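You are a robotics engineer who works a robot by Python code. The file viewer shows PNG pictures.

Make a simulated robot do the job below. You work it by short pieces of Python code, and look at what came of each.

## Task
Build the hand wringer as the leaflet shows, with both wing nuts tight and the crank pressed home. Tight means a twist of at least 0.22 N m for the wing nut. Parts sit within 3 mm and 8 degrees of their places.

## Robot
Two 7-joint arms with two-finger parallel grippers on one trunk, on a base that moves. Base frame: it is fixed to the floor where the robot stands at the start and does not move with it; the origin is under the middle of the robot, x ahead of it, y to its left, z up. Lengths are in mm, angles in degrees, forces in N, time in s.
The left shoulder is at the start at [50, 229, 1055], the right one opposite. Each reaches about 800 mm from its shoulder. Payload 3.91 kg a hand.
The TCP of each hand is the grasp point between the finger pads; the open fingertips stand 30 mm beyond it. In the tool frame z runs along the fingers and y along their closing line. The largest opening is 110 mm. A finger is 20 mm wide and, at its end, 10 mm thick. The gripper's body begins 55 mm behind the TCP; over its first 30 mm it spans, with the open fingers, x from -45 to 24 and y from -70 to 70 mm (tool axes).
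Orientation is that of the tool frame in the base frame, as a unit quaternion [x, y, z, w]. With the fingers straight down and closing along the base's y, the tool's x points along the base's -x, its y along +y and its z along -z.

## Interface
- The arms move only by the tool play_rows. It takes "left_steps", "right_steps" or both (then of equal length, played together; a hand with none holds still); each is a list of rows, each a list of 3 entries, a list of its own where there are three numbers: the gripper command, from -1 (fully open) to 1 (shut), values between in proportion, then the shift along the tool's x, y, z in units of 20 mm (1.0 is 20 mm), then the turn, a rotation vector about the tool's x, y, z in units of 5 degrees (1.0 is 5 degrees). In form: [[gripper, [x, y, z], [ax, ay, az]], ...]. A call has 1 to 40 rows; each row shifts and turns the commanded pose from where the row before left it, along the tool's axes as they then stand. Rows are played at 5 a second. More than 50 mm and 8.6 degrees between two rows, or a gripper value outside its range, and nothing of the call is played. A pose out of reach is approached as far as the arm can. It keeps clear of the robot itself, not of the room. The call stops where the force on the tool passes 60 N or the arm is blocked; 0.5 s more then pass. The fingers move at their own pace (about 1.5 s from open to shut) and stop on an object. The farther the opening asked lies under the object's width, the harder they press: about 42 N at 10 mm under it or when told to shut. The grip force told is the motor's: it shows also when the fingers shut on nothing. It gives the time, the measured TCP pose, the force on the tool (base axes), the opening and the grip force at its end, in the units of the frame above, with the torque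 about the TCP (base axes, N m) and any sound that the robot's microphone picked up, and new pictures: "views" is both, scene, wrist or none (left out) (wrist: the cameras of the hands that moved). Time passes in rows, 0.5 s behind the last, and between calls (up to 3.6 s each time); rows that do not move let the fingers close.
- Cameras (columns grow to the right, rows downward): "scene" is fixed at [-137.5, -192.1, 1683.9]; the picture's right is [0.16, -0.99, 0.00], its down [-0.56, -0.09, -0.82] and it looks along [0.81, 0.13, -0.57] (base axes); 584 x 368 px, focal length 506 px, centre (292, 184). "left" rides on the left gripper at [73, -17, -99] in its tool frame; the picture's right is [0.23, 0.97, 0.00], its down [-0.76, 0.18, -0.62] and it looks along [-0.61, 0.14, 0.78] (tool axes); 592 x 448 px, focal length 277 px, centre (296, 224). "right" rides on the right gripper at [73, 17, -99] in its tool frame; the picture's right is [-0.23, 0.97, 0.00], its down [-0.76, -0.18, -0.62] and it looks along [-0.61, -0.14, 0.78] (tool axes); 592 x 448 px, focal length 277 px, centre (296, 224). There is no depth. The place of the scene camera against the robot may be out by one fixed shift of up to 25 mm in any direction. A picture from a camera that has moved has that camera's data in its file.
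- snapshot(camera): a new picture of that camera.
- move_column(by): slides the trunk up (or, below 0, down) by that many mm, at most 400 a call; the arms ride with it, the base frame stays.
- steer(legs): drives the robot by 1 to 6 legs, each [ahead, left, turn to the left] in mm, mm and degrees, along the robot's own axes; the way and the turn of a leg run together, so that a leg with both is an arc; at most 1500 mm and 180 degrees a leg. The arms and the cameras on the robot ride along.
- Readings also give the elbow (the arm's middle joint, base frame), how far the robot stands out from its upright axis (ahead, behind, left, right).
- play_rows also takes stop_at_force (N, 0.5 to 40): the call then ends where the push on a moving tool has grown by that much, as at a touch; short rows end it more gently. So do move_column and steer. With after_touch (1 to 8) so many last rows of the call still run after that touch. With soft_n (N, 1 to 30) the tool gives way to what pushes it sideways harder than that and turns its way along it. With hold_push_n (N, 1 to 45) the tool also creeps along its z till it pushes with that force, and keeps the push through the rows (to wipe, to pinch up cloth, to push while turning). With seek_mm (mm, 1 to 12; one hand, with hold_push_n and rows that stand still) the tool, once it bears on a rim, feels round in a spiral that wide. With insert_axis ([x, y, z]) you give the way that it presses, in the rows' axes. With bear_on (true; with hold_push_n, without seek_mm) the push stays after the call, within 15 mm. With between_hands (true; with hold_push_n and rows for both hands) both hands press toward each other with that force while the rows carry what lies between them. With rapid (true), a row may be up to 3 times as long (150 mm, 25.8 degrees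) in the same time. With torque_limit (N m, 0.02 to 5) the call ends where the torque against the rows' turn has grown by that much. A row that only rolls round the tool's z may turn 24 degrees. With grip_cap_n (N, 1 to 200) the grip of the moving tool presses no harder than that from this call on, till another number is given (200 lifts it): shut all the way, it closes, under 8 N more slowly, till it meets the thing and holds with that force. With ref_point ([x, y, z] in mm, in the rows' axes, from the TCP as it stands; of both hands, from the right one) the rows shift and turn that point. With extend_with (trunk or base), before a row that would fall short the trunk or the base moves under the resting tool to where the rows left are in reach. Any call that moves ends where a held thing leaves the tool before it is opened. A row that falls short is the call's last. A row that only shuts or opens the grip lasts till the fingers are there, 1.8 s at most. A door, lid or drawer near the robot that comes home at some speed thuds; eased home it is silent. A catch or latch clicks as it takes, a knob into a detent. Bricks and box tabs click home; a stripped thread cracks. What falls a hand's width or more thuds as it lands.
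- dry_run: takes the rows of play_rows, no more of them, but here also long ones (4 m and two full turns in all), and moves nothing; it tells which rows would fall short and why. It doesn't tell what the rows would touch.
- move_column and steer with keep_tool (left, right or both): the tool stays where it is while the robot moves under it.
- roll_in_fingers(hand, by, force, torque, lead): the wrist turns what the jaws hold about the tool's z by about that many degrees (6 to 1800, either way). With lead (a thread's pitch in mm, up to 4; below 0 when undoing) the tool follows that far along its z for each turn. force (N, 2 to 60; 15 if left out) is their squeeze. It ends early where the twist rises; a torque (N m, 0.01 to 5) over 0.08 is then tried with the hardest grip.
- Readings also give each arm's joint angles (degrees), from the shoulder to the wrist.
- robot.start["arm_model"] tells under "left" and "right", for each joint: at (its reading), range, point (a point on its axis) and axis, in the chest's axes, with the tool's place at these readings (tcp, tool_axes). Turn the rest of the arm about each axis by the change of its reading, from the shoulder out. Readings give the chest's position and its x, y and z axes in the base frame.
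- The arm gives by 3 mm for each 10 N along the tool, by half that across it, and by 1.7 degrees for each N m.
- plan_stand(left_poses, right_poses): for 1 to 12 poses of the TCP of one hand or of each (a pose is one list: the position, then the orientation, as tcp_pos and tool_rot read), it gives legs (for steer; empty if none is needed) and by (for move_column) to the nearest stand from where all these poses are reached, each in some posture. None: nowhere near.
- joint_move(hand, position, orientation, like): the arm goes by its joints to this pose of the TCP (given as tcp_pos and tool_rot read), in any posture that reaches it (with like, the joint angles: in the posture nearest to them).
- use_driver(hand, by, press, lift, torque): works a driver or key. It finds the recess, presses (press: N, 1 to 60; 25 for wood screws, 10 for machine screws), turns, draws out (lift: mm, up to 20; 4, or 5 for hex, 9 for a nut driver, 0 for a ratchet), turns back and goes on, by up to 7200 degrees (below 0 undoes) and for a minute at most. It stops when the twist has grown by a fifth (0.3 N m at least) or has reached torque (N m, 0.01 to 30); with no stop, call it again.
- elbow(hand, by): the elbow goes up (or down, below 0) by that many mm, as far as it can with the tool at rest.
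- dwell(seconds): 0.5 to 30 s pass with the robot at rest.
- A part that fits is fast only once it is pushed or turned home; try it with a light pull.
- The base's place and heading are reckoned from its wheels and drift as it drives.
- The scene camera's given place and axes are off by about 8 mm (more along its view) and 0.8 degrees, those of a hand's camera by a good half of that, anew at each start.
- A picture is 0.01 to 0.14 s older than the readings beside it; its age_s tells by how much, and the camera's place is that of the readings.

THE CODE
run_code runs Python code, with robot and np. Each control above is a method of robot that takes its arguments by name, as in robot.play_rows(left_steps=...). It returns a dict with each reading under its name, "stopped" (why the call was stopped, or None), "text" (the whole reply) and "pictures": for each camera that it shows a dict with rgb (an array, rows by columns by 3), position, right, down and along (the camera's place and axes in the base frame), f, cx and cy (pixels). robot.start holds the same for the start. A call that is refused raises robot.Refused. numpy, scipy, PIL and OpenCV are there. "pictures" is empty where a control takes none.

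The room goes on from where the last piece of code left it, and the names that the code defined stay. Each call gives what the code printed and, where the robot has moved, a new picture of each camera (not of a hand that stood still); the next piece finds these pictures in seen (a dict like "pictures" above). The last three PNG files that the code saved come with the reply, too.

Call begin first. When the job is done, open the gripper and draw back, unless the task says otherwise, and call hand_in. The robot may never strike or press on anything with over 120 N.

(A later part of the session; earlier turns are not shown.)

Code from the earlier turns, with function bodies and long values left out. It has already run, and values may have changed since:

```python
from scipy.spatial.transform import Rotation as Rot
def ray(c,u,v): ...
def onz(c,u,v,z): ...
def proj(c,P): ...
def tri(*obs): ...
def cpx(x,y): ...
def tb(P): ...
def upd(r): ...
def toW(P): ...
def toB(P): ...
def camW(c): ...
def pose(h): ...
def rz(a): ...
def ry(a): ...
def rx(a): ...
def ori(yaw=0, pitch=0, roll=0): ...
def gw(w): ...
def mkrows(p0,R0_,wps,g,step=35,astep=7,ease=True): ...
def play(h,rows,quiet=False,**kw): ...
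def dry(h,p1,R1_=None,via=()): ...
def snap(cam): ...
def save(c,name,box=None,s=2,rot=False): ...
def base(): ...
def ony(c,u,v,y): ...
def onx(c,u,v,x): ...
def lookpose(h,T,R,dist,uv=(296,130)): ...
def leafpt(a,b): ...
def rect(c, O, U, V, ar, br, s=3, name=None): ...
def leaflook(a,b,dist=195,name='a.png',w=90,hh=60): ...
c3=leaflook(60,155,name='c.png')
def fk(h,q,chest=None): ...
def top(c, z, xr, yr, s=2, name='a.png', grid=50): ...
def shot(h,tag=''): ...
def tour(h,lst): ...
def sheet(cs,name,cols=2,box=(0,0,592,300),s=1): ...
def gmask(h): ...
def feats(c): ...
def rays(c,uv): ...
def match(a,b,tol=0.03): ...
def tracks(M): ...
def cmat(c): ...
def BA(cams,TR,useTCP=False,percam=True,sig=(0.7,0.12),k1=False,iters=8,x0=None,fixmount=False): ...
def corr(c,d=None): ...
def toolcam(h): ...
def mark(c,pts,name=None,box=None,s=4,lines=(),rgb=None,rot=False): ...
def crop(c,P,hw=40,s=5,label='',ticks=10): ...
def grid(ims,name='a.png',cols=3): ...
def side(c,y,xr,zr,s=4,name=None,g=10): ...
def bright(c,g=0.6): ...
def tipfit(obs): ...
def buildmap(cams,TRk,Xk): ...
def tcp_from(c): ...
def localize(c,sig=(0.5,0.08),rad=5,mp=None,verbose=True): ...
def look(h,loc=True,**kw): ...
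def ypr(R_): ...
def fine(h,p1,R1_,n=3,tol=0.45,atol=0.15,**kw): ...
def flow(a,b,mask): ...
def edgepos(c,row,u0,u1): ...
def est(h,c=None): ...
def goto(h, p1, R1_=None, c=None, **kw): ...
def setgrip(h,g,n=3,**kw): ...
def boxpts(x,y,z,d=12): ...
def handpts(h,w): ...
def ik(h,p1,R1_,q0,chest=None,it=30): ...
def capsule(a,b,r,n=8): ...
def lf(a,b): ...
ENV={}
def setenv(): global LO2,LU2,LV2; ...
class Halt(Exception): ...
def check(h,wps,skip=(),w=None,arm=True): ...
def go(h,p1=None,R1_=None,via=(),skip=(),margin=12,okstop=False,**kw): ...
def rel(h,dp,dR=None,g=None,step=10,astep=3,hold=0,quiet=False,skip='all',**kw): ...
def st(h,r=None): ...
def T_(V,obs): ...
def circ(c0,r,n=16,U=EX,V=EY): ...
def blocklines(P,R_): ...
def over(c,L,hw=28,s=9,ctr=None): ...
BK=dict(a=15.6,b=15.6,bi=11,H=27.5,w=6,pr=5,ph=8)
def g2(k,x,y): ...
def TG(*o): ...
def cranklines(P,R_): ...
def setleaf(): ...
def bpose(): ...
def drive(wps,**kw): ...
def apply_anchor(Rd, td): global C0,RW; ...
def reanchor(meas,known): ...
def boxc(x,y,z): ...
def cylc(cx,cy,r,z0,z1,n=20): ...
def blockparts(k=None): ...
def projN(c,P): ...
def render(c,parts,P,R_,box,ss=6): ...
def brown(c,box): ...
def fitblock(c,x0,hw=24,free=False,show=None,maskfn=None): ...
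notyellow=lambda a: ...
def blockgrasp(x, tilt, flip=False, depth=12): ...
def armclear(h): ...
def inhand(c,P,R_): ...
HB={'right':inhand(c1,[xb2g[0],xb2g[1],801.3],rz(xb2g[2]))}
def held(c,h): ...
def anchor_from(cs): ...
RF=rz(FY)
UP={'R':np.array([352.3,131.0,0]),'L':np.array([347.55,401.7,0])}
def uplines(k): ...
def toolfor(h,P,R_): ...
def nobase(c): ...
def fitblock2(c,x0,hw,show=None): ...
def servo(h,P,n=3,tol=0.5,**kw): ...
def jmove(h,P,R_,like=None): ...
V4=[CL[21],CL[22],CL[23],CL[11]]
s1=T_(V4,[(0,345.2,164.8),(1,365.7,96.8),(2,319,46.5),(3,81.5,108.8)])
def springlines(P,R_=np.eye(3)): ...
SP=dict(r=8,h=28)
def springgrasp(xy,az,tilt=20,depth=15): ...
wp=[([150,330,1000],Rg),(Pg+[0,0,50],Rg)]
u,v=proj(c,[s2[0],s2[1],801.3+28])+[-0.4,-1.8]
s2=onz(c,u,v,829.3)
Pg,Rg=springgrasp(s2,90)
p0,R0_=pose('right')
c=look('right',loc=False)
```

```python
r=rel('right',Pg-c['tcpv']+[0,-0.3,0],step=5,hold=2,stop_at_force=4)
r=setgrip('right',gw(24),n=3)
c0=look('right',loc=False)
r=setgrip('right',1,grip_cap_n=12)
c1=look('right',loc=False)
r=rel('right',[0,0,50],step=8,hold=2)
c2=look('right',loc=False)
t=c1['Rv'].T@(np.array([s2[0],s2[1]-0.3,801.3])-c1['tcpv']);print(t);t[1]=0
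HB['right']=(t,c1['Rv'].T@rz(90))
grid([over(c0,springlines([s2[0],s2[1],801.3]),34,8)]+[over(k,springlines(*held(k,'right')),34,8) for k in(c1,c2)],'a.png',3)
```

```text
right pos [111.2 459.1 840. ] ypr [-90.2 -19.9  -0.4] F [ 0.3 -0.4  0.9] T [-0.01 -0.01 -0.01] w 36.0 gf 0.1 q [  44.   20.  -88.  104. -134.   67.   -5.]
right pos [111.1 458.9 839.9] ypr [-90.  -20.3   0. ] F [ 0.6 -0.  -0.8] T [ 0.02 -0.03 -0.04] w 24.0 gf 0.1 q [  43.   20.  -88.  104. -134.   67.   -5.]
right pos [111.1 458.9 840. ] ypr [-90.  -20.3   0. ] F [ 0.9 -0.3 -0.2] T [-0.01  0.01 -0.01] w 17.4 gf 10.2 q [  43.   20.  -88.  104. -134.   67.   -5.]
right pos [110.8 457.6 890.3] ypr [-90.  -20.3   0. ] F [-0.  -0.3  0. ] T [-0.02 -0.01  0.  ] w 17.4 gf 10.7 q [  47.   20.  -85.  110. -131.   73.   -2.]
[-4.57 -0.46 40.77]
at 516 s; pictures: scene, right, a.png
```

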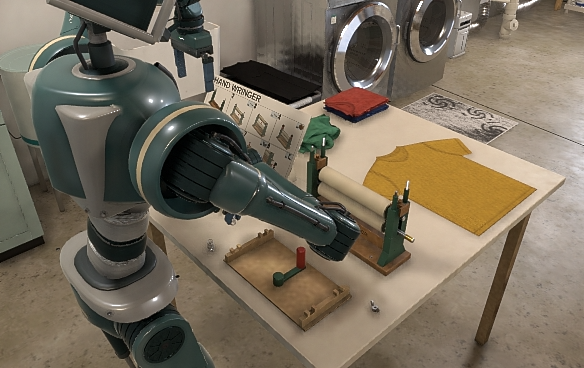

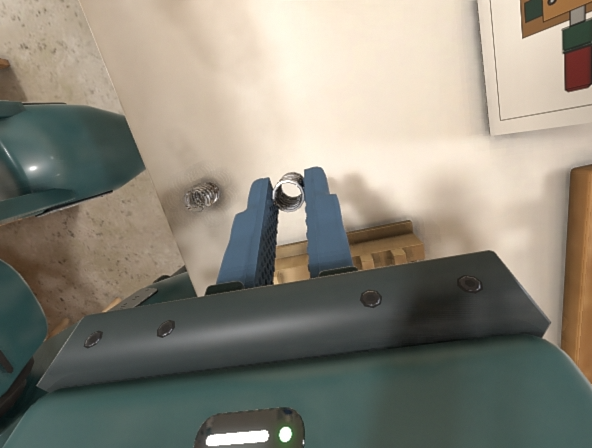

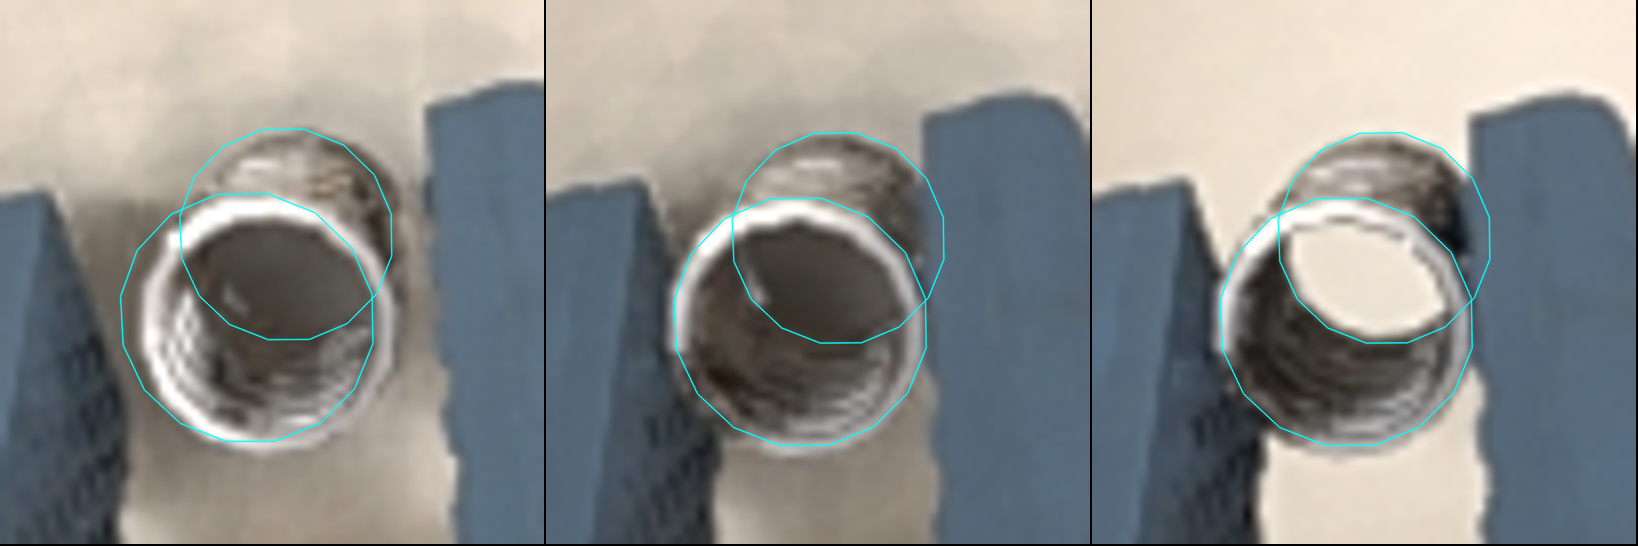

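```python
t,Rh=HB['right'];HB['right']=(t+[-0.3,0,0],Rh)
Pt,Rt=toolfor('right',UP['R']+[0,0,1050],RF);print(Pt,ypr(Rt))
_,Rn=pose('right')
r=go('right',Pt,Rt,via=[([130,400,1000],None),([230,220,1100],rz(-60)@Rn)],step=25,hold=2,skip=('upR',));armclear('right')
c=look('right',sig=(1.0,0.12));print(held(c,'right')[0]);cs=[c]
Pt,Rt=toolfor('right',UP['R']+[0.3,0.3,1003],RF)
r=goto('right',Pt,Rt,c=c,step=5,hold=2,skip=('upR','rollers'),stop_at_force=2.5)
c=look('right',sig=(1.0,0.12));print(held(c,'right')[0],Rot.from_matrix(RF.T@held(c,'right')[1]).as_rotvec(degrees=True));cs.append(c)
BK['H']=28.7
grid([over(c,springlines(*held(c,'right'))+blocklines(UP['R']+[0.3,0.2,956],RF),45,9),over(c,[],45,9,ctr=UP['R']+[0,0,995])],'a.png',2)
```

```text
[ 342.76  130.82 1089.94] [-179.07  -20.25   -0.03]
 clearance {'cradle': 47} arm {}
right pos [ 344.5  130.7 1090.2] ypr [-179.2  -20.1    0.3] F [ 0.4  0.1 -0.9] T [-0.02 -0.02 -0.03] w 17.4 gf 10.1 q [  64.   53.  -55.  102. -116.   92.   41.]
 elbow [  58.  -57. 1187.] wrist [ 279.  131. 1268.] axis distances {}
loc n 148 inl 110 d [-0.77 -1.18 -0.37  0.15 -0.05 -0.07] sd [0.31 0.4  0.29 0.02 0.03 0.02]
[ 352.56  129.94 1049.92]
right pos [ 342.1  132.5 1044. ] ypr [-179.2  -20.2    0.2] F [0.5 0.2 0.1] T [ 0.01 -0.01  0.01] w 17.4 gf 10.0 q [  60.   54.  -58.  102. -120.   85.   42.]
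loc n 149 inl 103 d [-1.59 -1.27 -0.15 -0.11 -0.03 -0.12] sd [0.27 0.37 0.25 0.02 0.02 0.02]
[ 351.55  132.38 1003.38] [-0.24  0.02 -0.19]
at 524 s; pictures: scene, right, a.png
```

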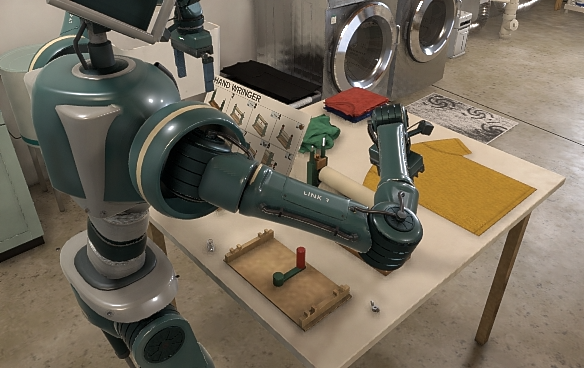

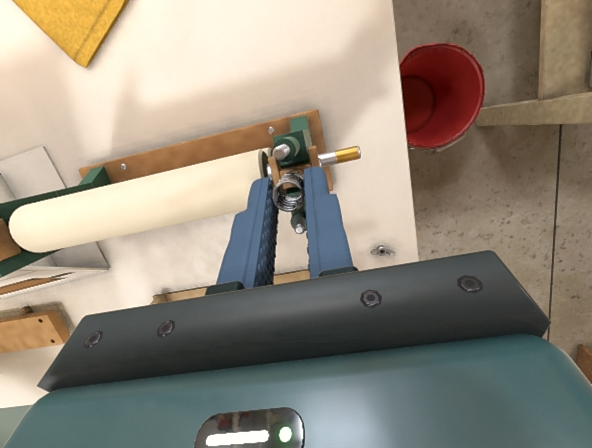

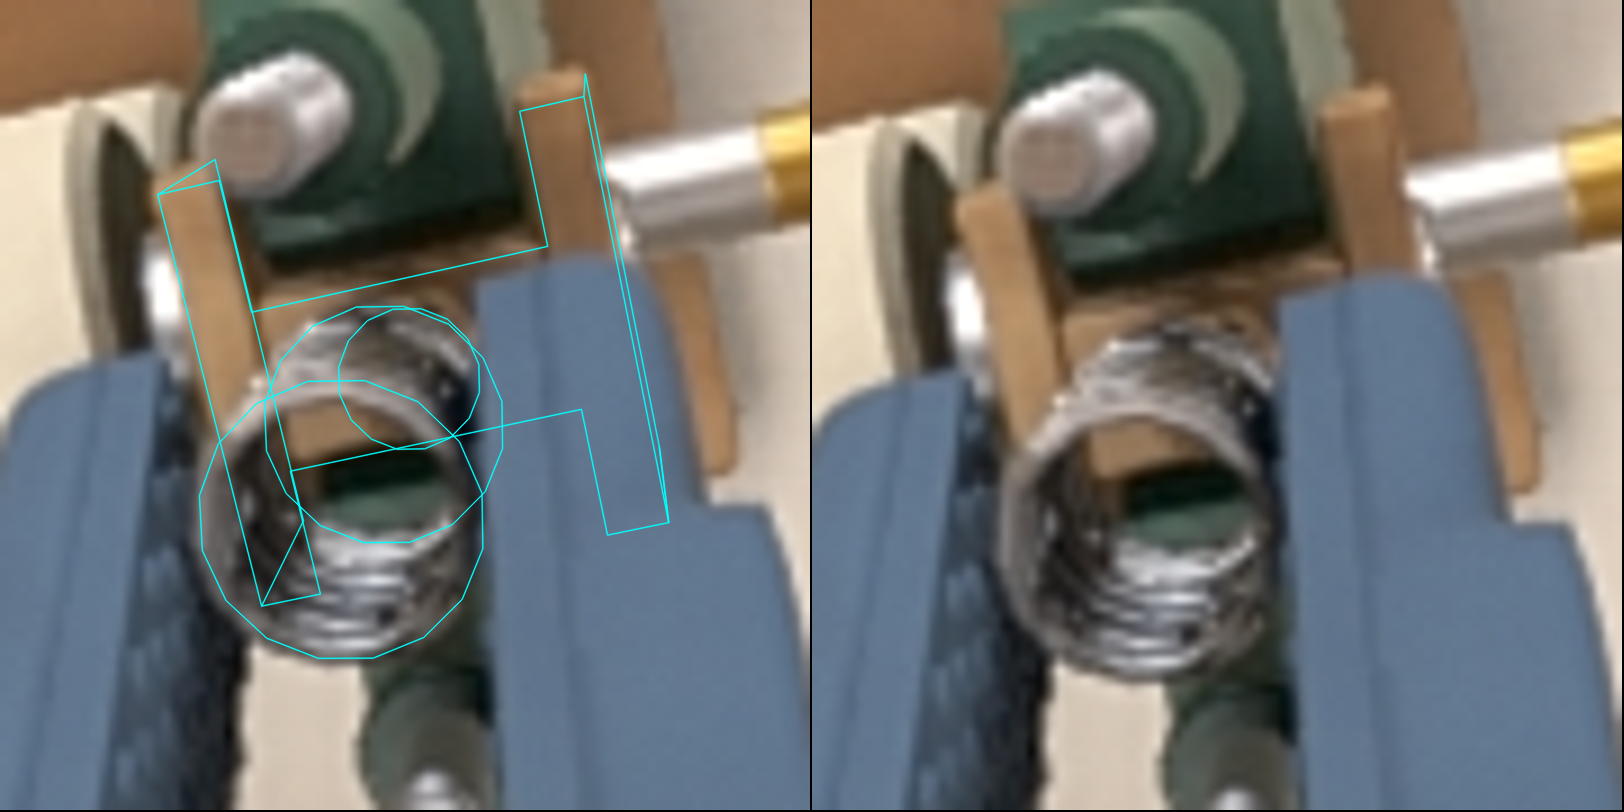

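```python
anchor_from(cs)
TG_=UP['R']+[0.6,0.1,0]
r=rel('right',[1.3,-1.2,-5],hold=2)
c=servo('right',TG_+[0,0,997])
r=rel('right',[0,0,-17],step=1.0,hold=2,stop_at_force=2.5,okstop=True)
c=look('right',sig=(1.0,0.12));print(held(c,'right')[0],Rot.from_matrix(RF.T@held(c,'right')[1]).as_rotvec(degrees=True))
grid([over(c,springlines(*held(c,'right'))+blocklines(TG_+[0,0,956],RF),45,9),over(c,[],45,9,ctr=UP['R']+[0,0,995])],'a.png',2)
```

```text
anchor turn -0.1 t [-1.39 -0.58 -0.26] spread [[0.4, 0.0, -0.1], [-0.4, -0.0, 0.1]]
right pos [ 343.6  131.2 1037.5] ypr [-179.3  -20.2    0.2] F [-0.5 -0.2  0.5] T [-0.03  0.01 -0.01] w 17.4 gf 9.6 q [  60.   53.  -58.  102. -120.   84.   42.]
 servo e [ 0.17 -0.19 -0.9 ] inl 86 sd [0.3  0.43 0.29]
right pos [ 342.8  130.3 1025.2] ypr [-179.3  -20.2    0.2] F [0.2 0.8 0.4] T [-0.01 -0.02  0.  ] w 17.4 gf 10.1 q [  58.   53.  -59.  101. -121.   83.   42.]
    stopped in row 18 (right hand): the force on the tool changed by as much as was asked; the commanded pose now lies on the row's line, as far along as the tool got
loc n 118 inl 79 d [-0.34  0.31 -0.61  0.01 -0.04  0.21] sd [0.31 0.48 0.32 0.03 0.03 0.02]
[353.33 130.58 984.73] [-0.22  0.01 -0.18]
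at 529 s; pictures: scene, right, a.png
```

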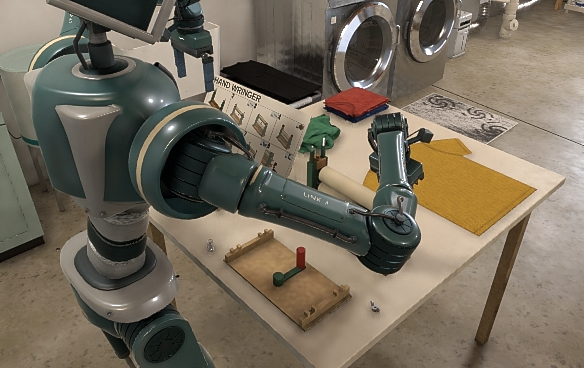

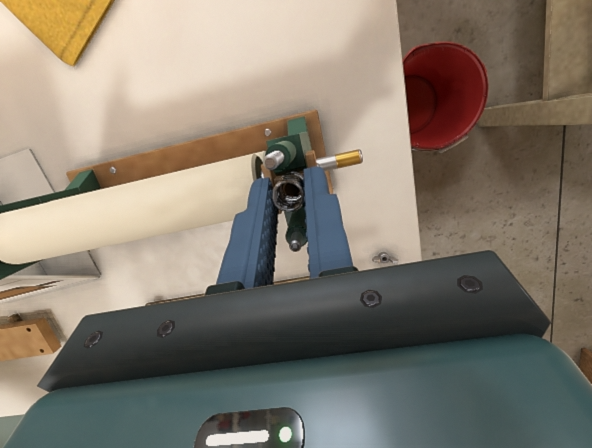

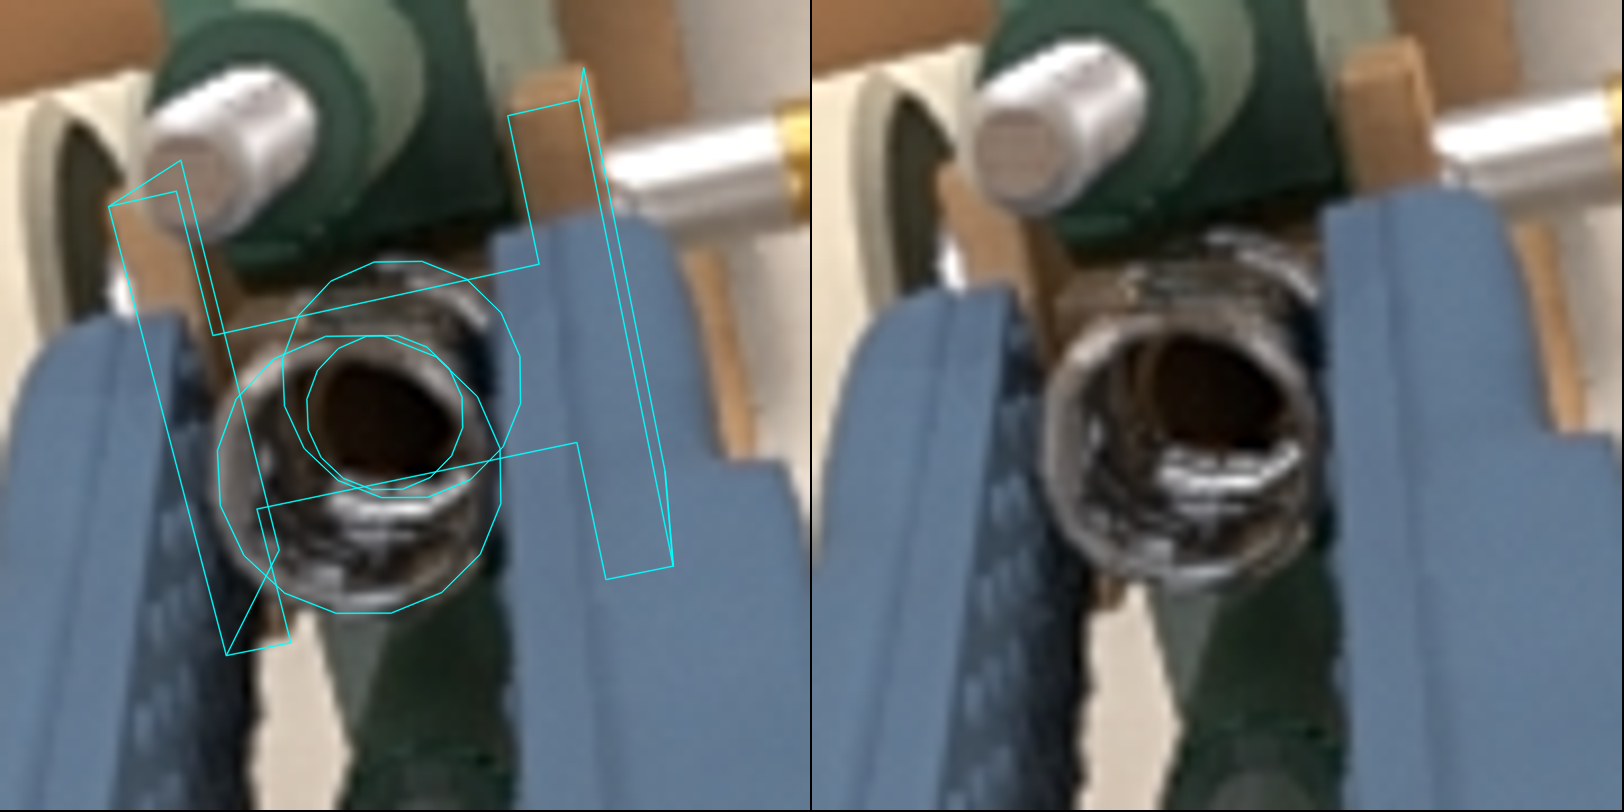

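```python
r=setgrip('right',gw(30),n=4)
r=rel('right',[0,0,55],step=6,hold=2)
c2=look('right',sig=(1.0,0.12))
im1=over(c2,springlines(TG_+[0,0,984.7]),36,9)
r=go('right',[220,40,1130],ori(-150,0),step=25,skip=('upR',))
ENV.pop('spr1',None)
Pg,Rg=springgrasp(s1,-90);print(Pg,ypr(Rg))
wp=[([130,560,1050],Rg),([60,500,930],Rg),(Pg+[0,0,45],Rg)]
dry('left',Pg,Rg,via=wp)
r=go('left',*wp[2],via=wp[:2],step=20,hold=2,g=gw(36));armclear('left')
c=look('left',sig=(1.0,0.12))
grid([im1,over(c,springlines([s1[0],s1[1],801.3]),30,10)],'a.png',2)
```

```text
right pos [ 342.9  130.2 1025.2] ypr [-179.3  -20.2    0.2] F [-0.6 -0.5  0.2] T [ 0.01 -0.02 -0.01] w 30.6 gf 0.2 q [  58.   53.  -59.  101. -121.   83.   42.]
right pos [ 343.6  129.3 1080.7] ypr [-179.3  -20.2    0.2] F [ 0.4 -0.6  0.1] T [ 0.01 -0.01 -0.01] w 30.6 gf 0.1 q [  64.   53.  -56.  102. -117.   90.   42.]
loc n 133 inl 101 d [-0.29  1.03  0.04  0.02 -0.02  0.15] sd [0.32 0.35 0.25 0.02 0.03 0.02]
right pos [ 219.8   40.8 1130.8] ypr [-149.7   -0.1   -0.1] F [-0.2  0.6  0.8] T [-0.03  0.03 -0.02] w 30.6 gf 0.0 q [ 66.  73. -51. 110. -91. 107.   6.]
[ 37.89 475.82 840.61] [ 90. -20.   0.]
13 every row is in reach
 clearance {'cradle': 45, 'table': 53} arm {}
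left pos [ 35.3 476.5 885.4] ypr [ 90.  -19.9  -0.4] F [-0.8 -0.3 -0.5] T [ 0.06  0.01 -0.02] w 35.8 gf 0.1 q [  70.   38. -120.  132. -138.   53.   17.]
 elbow [  89.  817. 1170.] wrist [  36.  541. 1064.] axis distances {}
loc n 22 inl 21 d [ 0.52  0.71  0.05 -0.08 -0.    0.18] sd [0.85 0.58 0.96 0.06 0.04 0.06]
at 541 s; pictures: scene, right, left, a.png
```

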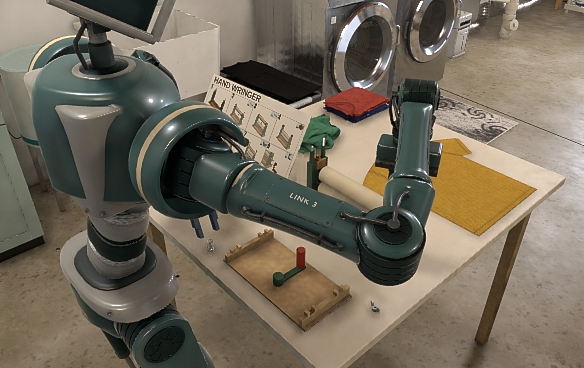

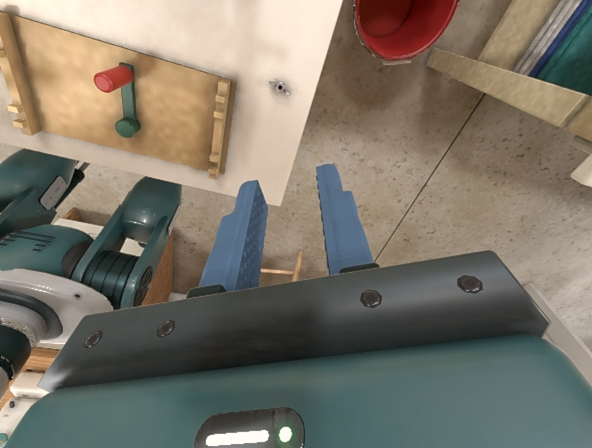

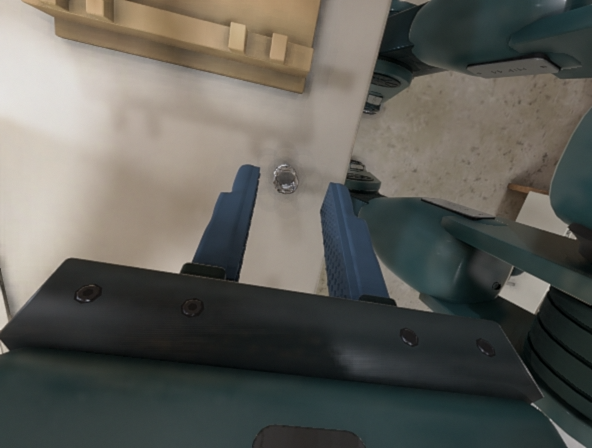

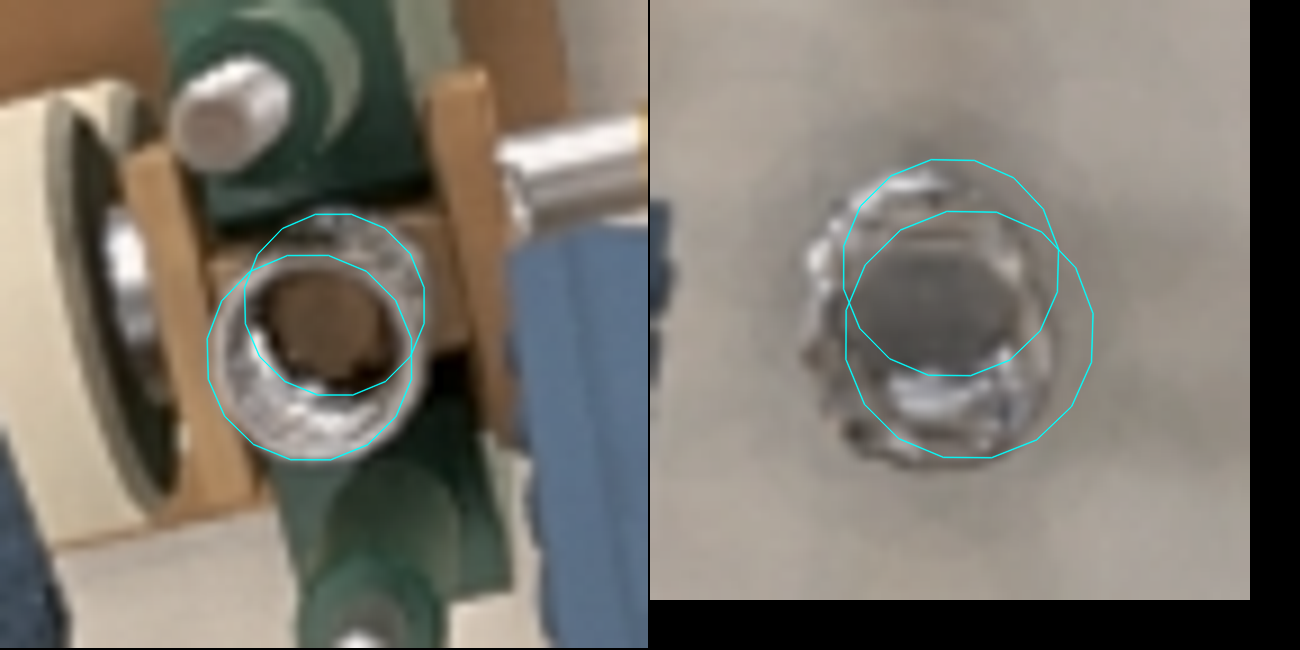

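```python
u,v=proj(c,[s1[0],s1[1],801.3+28])+[-3.5,1.1];s1=onz(c,u,v,829.3);print(s1)
Pg,Rg=springgrasp(s1,-90)
p0,R0_=pose('left')
r=go('left',p0+Pg+[0,0,20]-c['tcpv'],Rg@c['Rv'].T@R0_,step=6,hold=2,skip=('table',),stop_at_force=4)
c=look('left',loc=False);print(Pg-c['tcpv'])
grid([over(c,springlines([s1[0],s1[1],801.3]),30,10)],'a.png',1)
```

```text
[ 39.92 467.39 829.3 ]
 clearance {'cradle': 43} arm {}
left pos [ 39.9 475.6 862.4] ypr [ 89.9 -19.9  -0.2] F [ 0.5  0.2 -0.4] T [0.01 0.02 0.04] w 35.8 gf 0.2 q [  68.   37. -121.  128. -140.   50.   16.]
[ -0.54   1.72 -21.24]
at 543 s; pictures: scene, left, a.png
```

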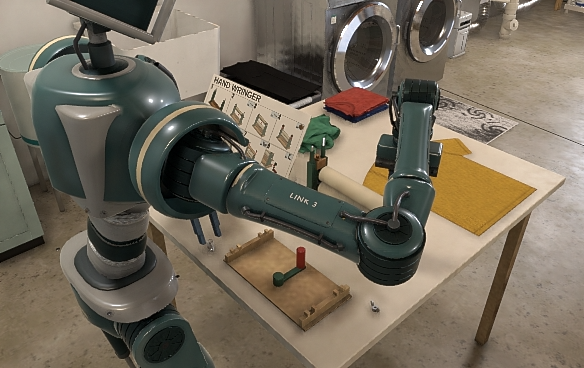

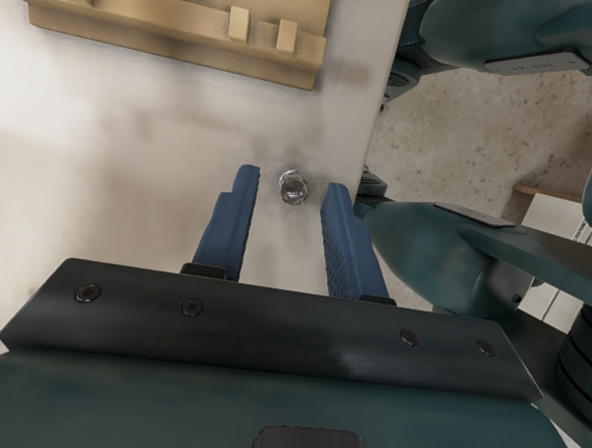

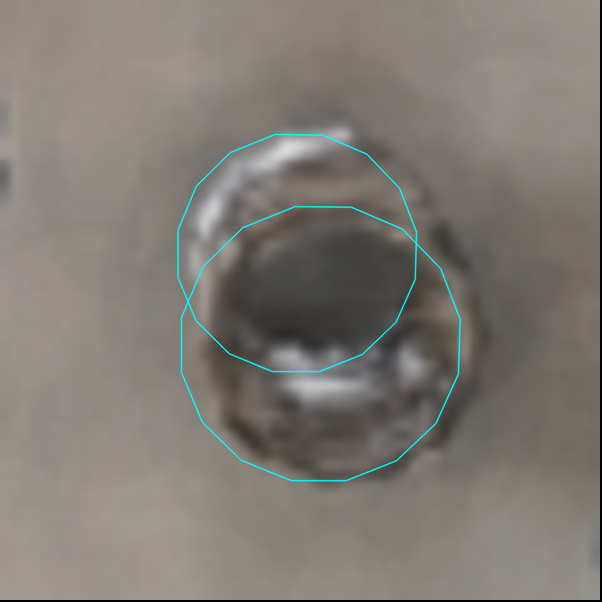

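```python
u,v=proj(c,[s1[0],s1[1],801.3+28])+[1.8,-0.2];s1=onz(c,u,v,829.3);Pg,Rg=springgrasp(s1,-90)
r=rel('left',Pg-c['tcpv'],step=5,hold=2,stop_at_force=4)
r=setgrip('left',gw(24),n=3)
c0=look('left',loc=False)
r=setgrip('left',1,grip_cap_n=12)
c1=look('left',loc=False)
r=rel('left',[0,0,50],step=8,hold=2)
c2=look('left',loc=False)
t=c1['Rv'].T@(np.array([s1[0],s1[1],801.3])-c1['tcpv']);print(t);t[1]=0
HB['left']=(t,c1['Rv'].T@rz(-90))
grid([over(c0,springlines([s1[0],s1[1],801.3]),34,8)]+[over(k,springlines(*held(k,'left')),34,8) for k in(c1,c2)],'a.png',3)
```

```text
left pos [ 38.3 476.7 840.1] ypr [ 90.  -19.8  -0.2] F [0.2 0.4 0.5] T [ 0.    0.   -0.03] w 35.8 gf 0.1 q [  65.   37. -122.  125. -142.   49.   15.]
left pos [ 38.5 477.  840. ] ypr [ 89.9 -20.2  -0. ] F [ 0.2  1.3 -0.5] T [ 0.    0.01 -0.01] w 23.6 gf 0.0 q [  65.   37. -122.  124. -142.   48.   15.]
left pos [ 38.5 477.  840. ] ypr [ 89.9 -20.2  -0. ] F [-0.  -0.3  0. ] T [0.   0.01 0.  ] w 16.6 gf 9.2 q [  65.   37. -122.  124. -142.   48.   15.]
left pos [ 36.9 477.2 890.2] ypr [ 89.9 -20.2  -0. ] F [ 0.3  0.5 -0.2] T [0.01 0.01 0.01] w 16.6 gf 8.9 q [  71.   39. -120.  132. -137.   52.   16.]
[-3.97  1.07 39.81]
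at 549 s; pictures: scene, left, a.png
```

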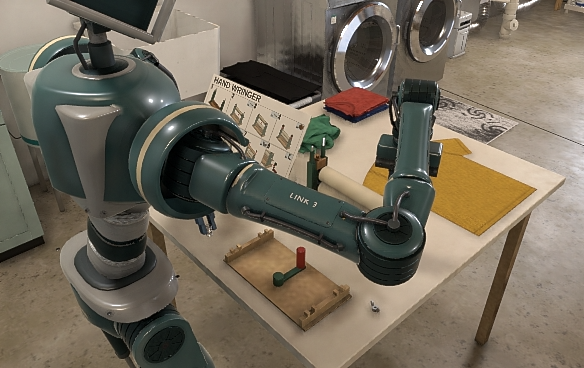

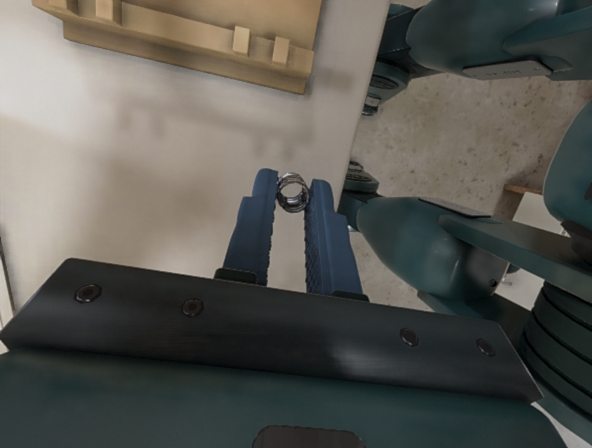

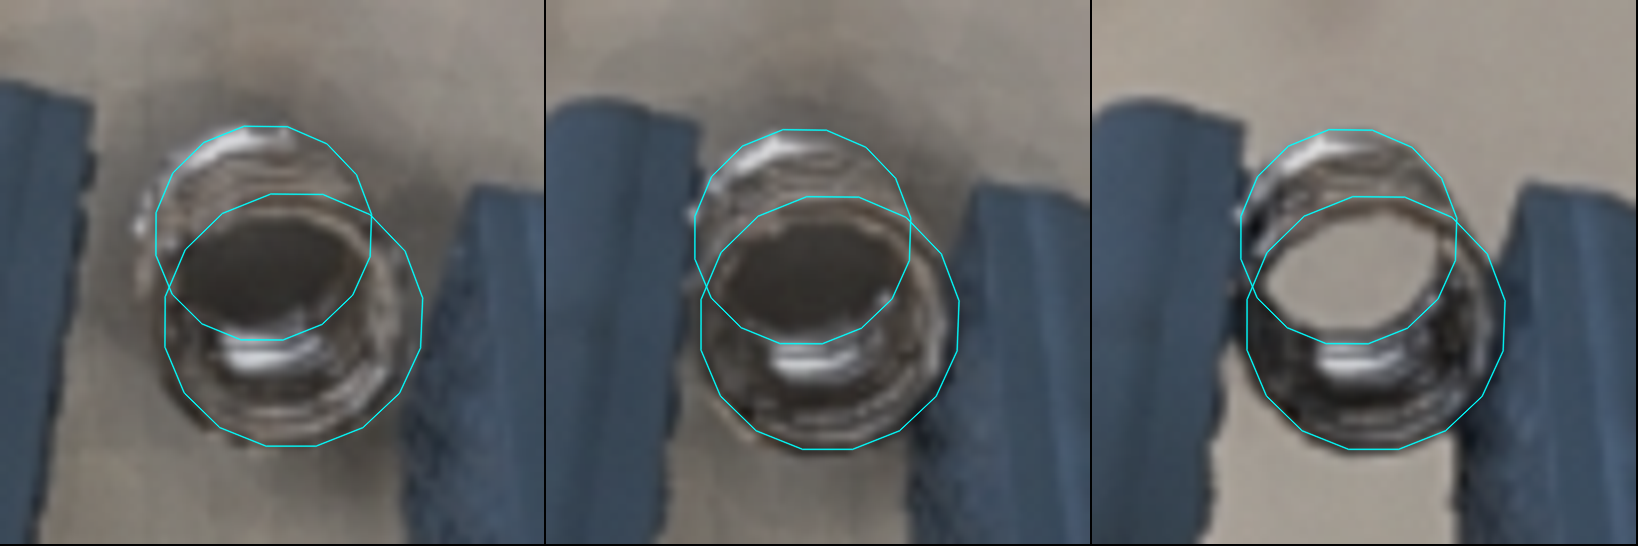

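```python
t,Rh=HB['left'];HB['left']=(t+[-0.2,-0.3,0],Rh)
Pt,Rt=toolfor('left',UP['L']+[0,0,1050],RF);print(Pt,ypr(Rt))
_,Rn=pose('left')
r=go('left',Pt,Rt,via=[([100,470,960],None),([220,420,1100],rz(60)@Rn)],step=25,hold=2,skip=('upL',));armclear('left')
c=look('left',sig=(1.0,0.12));print(held(c,'left')[0])
Pt,Rt=toolfor('left',UP['L']+[0.6,0.2,1003],RF)
r=goto('left',Pt,Rt,c=c,step=5,hold=2,skip=('upL','rollers'),stop_at_force=2.5)
c=look('left',sig=(1.0,0.12));print(held(c,'left')[0],Rot.from_matrix(RF.T@held(c,'left')[1]).as_rotvec(degrees=True))
grid([over(c,springlines(*held(c,'left'))+blocklines(UP['L']+[0.6,0.2,956],RF),45,9),over(c,uplines('L'),45,9,ctr=UP['L']+[0,0,995])],'a.png',2)
```

```text
[ 337.63  401.32 1088.77] [-179.01  -20.35    0.13]
 clearance {'cradle': 54} arm {}
left pos [ 340.8  400.8 1090.4] ypr [-179.1  -20.    -0.4] F [ 0.   0.1 -0.3] T [-0.    0.04  0.  ] w 16.6 gf 8.9 q [  97.   10.  -98.   84. -102.   79.   76.]
 elbow [ 163.  676. 1300.] wrist [ 275.  398. 1270.] axis distances {}
loc n 60 inl 37 d [ 0.11 -0.5   0.11 -0.05 -0.04  0.13] sd [0.31 0.26 0.29 0.03 0.05 0.03]
[ 350.28  401.08 1050.27]
 clearance {'leaflet': 56} arm {}
left pos [ 338.   400.1 1039.6] ypr [-179.3  -20.6    0.2] F [ 0.1  0.5 -0.5] T [0.01 0.03 0.  ] w 16.6 gf 8.8 q [  92.   10. -101.   85. -107.   74.   78.]
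loc n 35 inl 18 d [-0.28  0.26 -0.33  0.07 -0.08  0.14] sd [0.39 0.33 0.54 0.03 0.07 0.04]
[ 347.88  401.13 1001.13] [ 0.08 -0.34 -0.28]
at 557 s; pictures: scene, left, a.png
```

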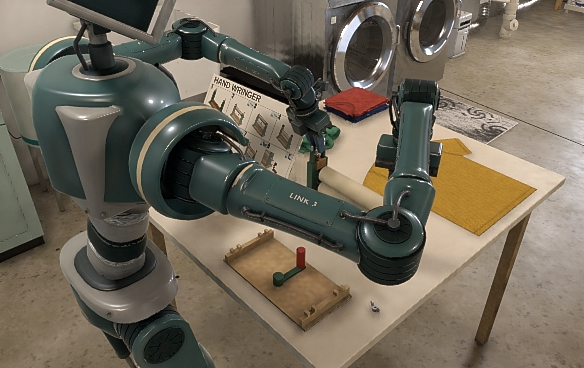

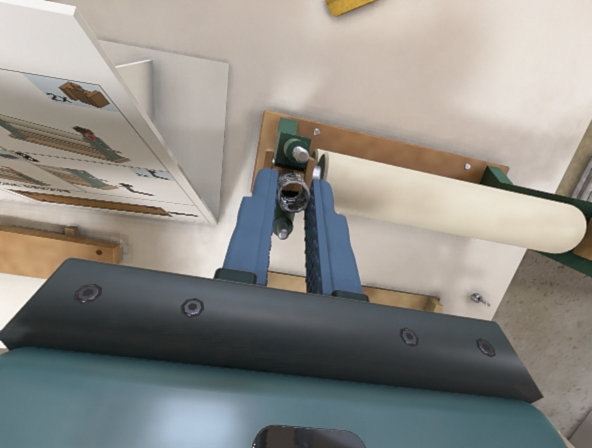

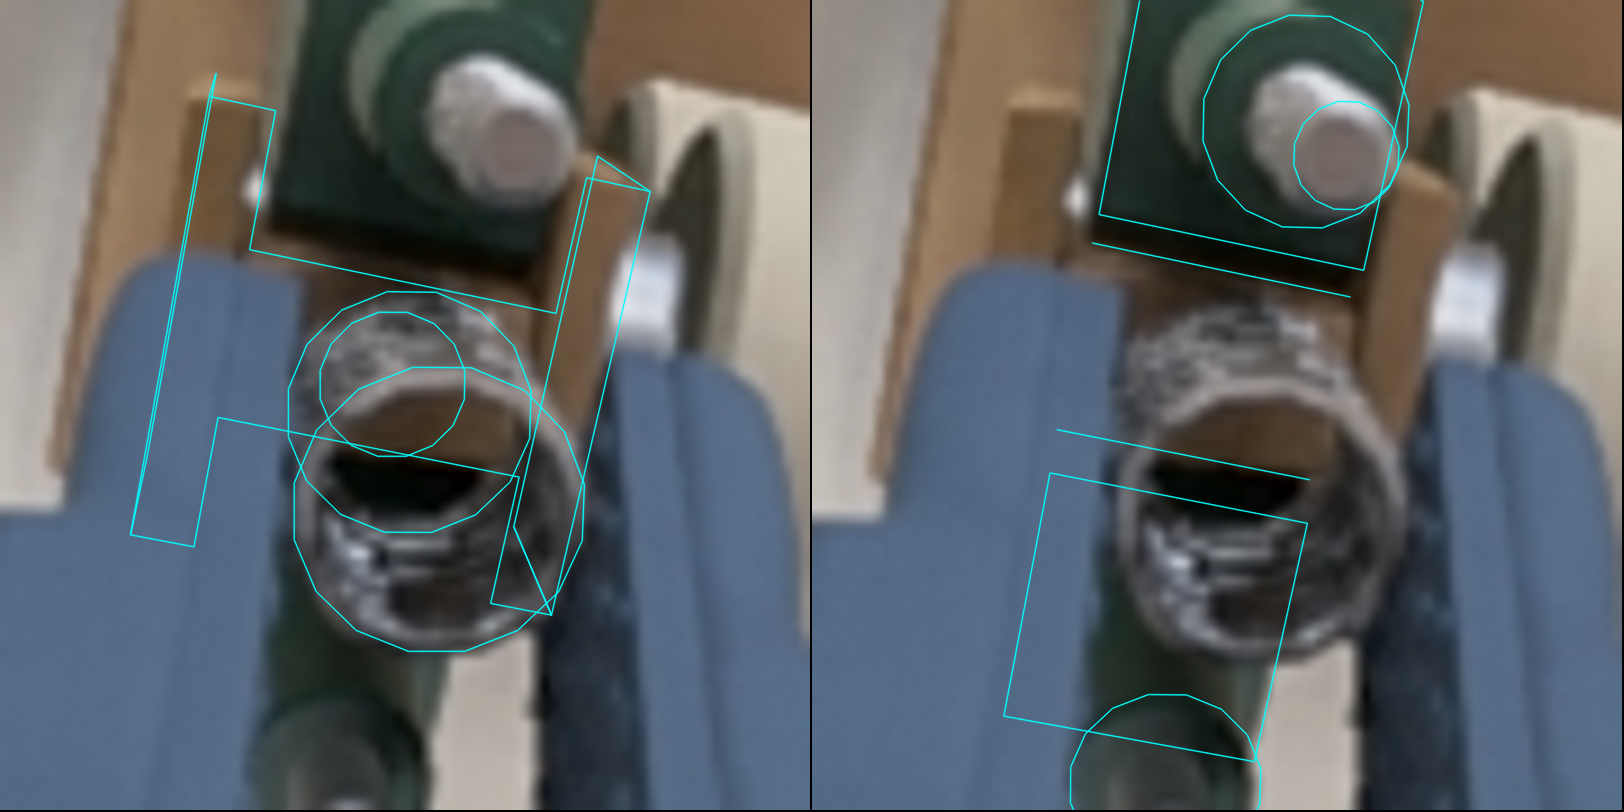

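```python
TL_=UP['L']+[0.5,0.9,0]
r=rel('left',[0.2,1.4,-4],hold=2)
c=servo('left',TL_+[0,0,997])
r=rel('left',[0,0,-17],step=1.0,hold=2,stop_at_force=2.5,okstop=True)
c=look('left',sig=(1.0,0.12));print(held(c,'left')[0],Rot.from_matrix(RF.T@held(c,'left')[1]).as_rotvec(degrees=True))
grid([over(c,springlines(*held(c,'left'))+blocklines(TL_+[0,0,956],RF),45,9),over(c,[],45,9,ctr=UP['L']+[0,0,995])],'a.png',2)
```

```text
left pos [ 339.7  401.1 1036. ] ypr [-179.3  -20.6    0.2] F [0.4 0.1 0.2] T [ 0.03 -0.03 -0.02] w 16.6 gf 9.1 q [  92.   10. -102.   85. -108.   74.   78.]
 servo e [-0.14 -0.04  0.68] inl 23 sd [0.38 0.29 0.38]
left pos [ 339.2  401.6 1024.5] ypr [-179.3  -20.6    0.2] F [-0.4 -0.1  1. ] T [-0.03 -0.03 -0.02] w 16.6 gf 9.3 q [  91.   10. -102.   85. -109.   73.   79.]
    stopped in row 16 (left hand): the force on the tool changed by as much as was asked; the commanded pose now lies on the row's line, as far along as the tool got
loc n 41 inl 23 d [ 0.05  1.3  -0.75  0.   -0.05  0.17] sd [0.37 0.28 0.37 0.03 0.07 0.05]
[346.83 402.86 984.7 ] [ 0.09 -0.35 -0.26]
at 561 s; pictures: scene, left, a.png
```

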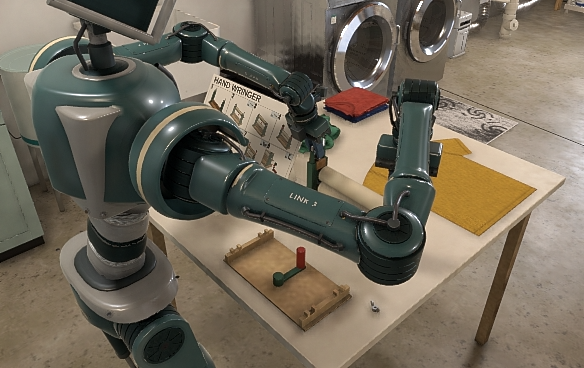

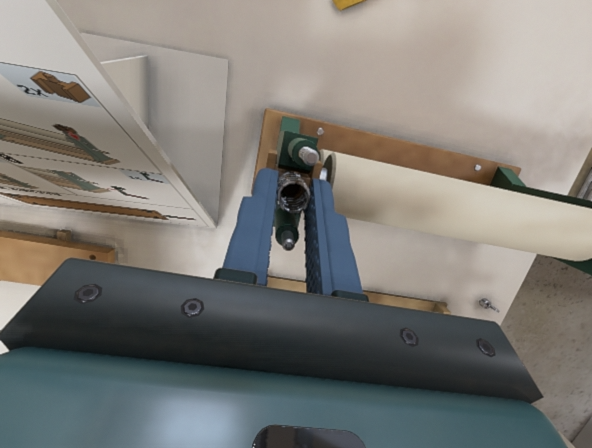

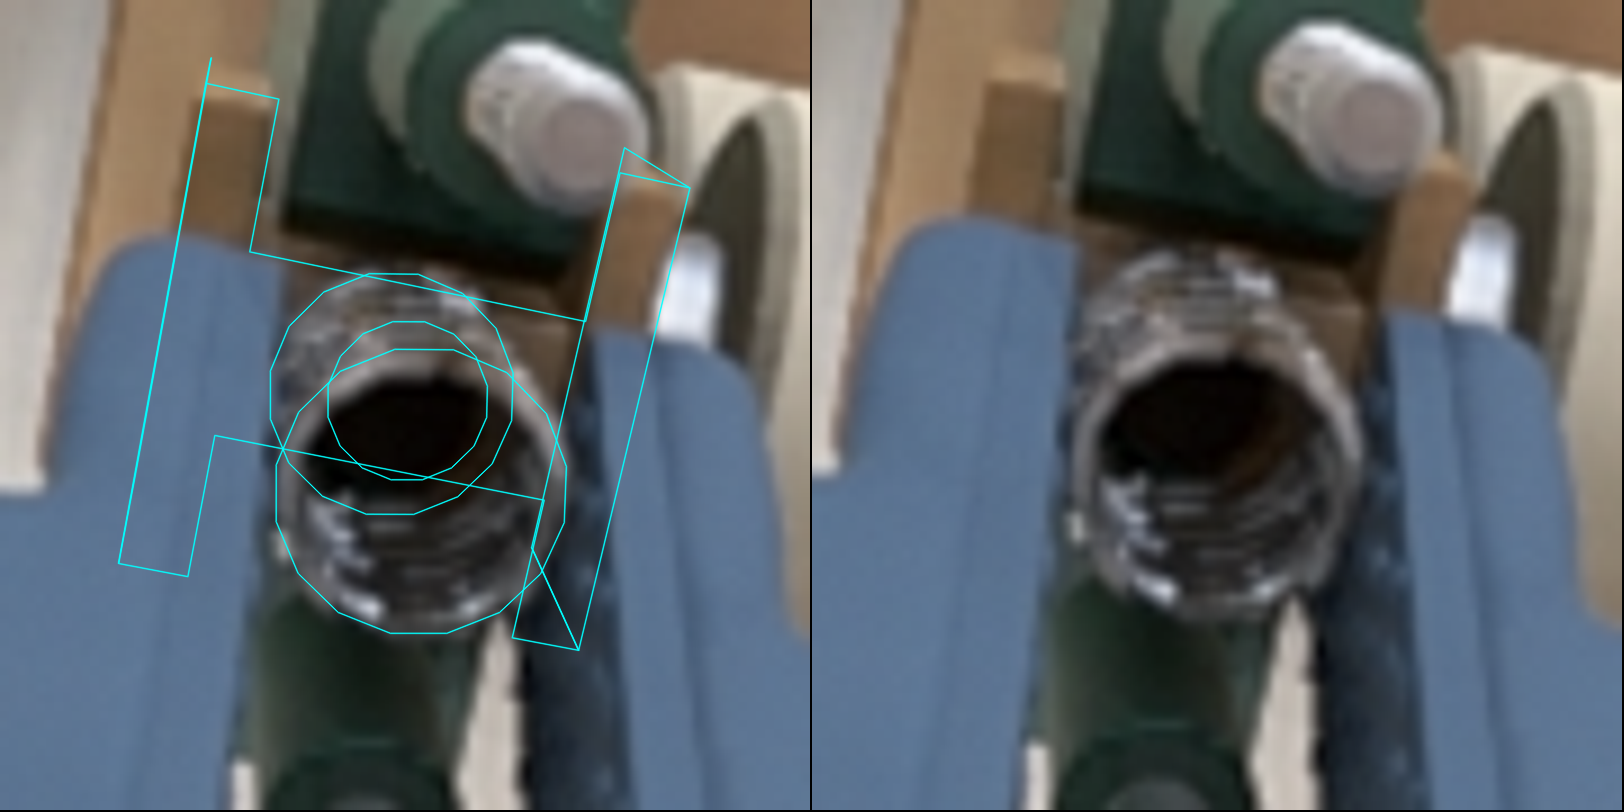

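```python
r=setgrip('left',gw(30),n=4)
r=rel('left',[0,0,70],step=6,hold=2)
c2=look('left',sig=(1.0,0.12))
im1=over(c2,springlines(TL_+[0,0,984.7]),36,9)
Rv_=ori(70,35);pl=lookpose('left',[348,402,995],Rv_,240,(296,130));print(pl)
r=go('left',pl,Rv_,via=[([300,370,1130],ori(130,15))],step=20,hold=2,g=-1)
c3=look('left',sig=(1.0,0.12))
grid([im1,side(bright(c3),401.7,(305,395),(930,1050),6),side(bright(c3),386,(305,395),(930,1050),6)],'a.png',3)
```

```text
left pos [ 337.9  401.4 1025.1] ypr [-179.2  -20.2    0.5] F [ 0.3  0.1 -0.1] T [-0.01  0.02  0.  ] w 29.7 gf 0.0 q [  91.   10. -102.   84. -108.   73.   78.]
left pos [ 338.   403.1 1093.8] ypr [-179.2  -20.2    0.5] F [ 0.1 -0.1  0.3] T [-0.02 -0.   -0.04] w 29.7 gf 0.0 q [  97.   11.  -97.   86. -103.   79.   76.]
loc n 76 inl 50 d [-0.32  0.65 -0.49  0.08  0.04  0.13] sd [0.36 0.25 0.34 0.02 0.05 0.03]
[ 322.74  328.14 1094.97]
 clearance {'leaflet': 39, 'upL': 54, 'other': 55} arm {}
left pos [ 314.7  339.7 1103.5] ypr [85.8 30.4 -2.8] F [ 0.  -0.9  1.1] T [0.01 0.02 0.02] w 110.0 gf 0.0 q [  90.  -24.  -87.   38. -113.  115.  -39.]
    left hand out of reach, approached as far as the arm can: row 18 (row 18: joint 2, 6 at its end (1 is at the shoulder); short by 5.0 mm and 3.0 degrees)
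Traceback (most recent call last):
  File "code120", line 7, in <module>
    r=go('left',pl,Rv_,via=[([300,370,1130],ori(130,15))],step=20,hold=2,g=-1)
  File "code49", line 74, in go
    if (r['stopped'] and not okstop) or 'out of reach' in r['text']: raise Halt(r['text'].split('\n')[-1])
                                                                     ^^^^^^^^^^^^^^^^^^^^^^^^^^^^^^^^^^^^^
Halt: stops so far: 2, the hardest at 63 N
at 570 s; pictures: scene, left
```

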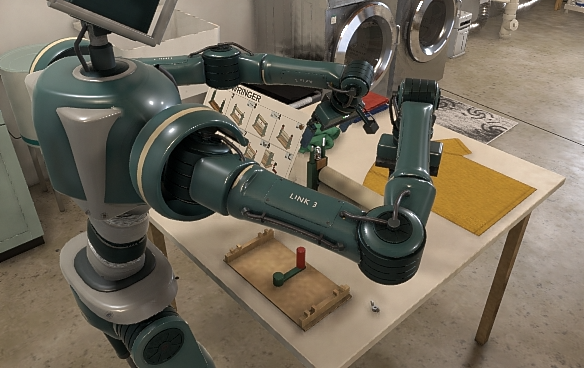

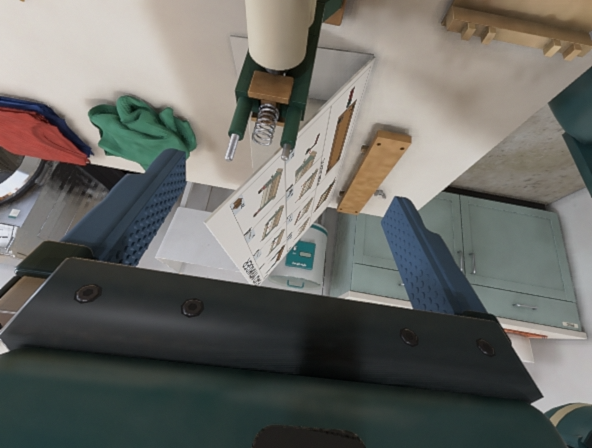

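```python
c3=look('left',sig=(1.0,0.12))
grid([im1,side(bright(c3),401.7,(305,395),(930,1050),6),side(bright(c3),386,(305,395),(930,1050),6)],'a.png',3)
```

```text
loc n 25 inl 8 d [ 0.46  0.06 -0.68  0.01  0.01  0.04] sd [0.43 0.51 0.51 0.07 0.05 0.07]
at 570 s; pictures: a.png
```

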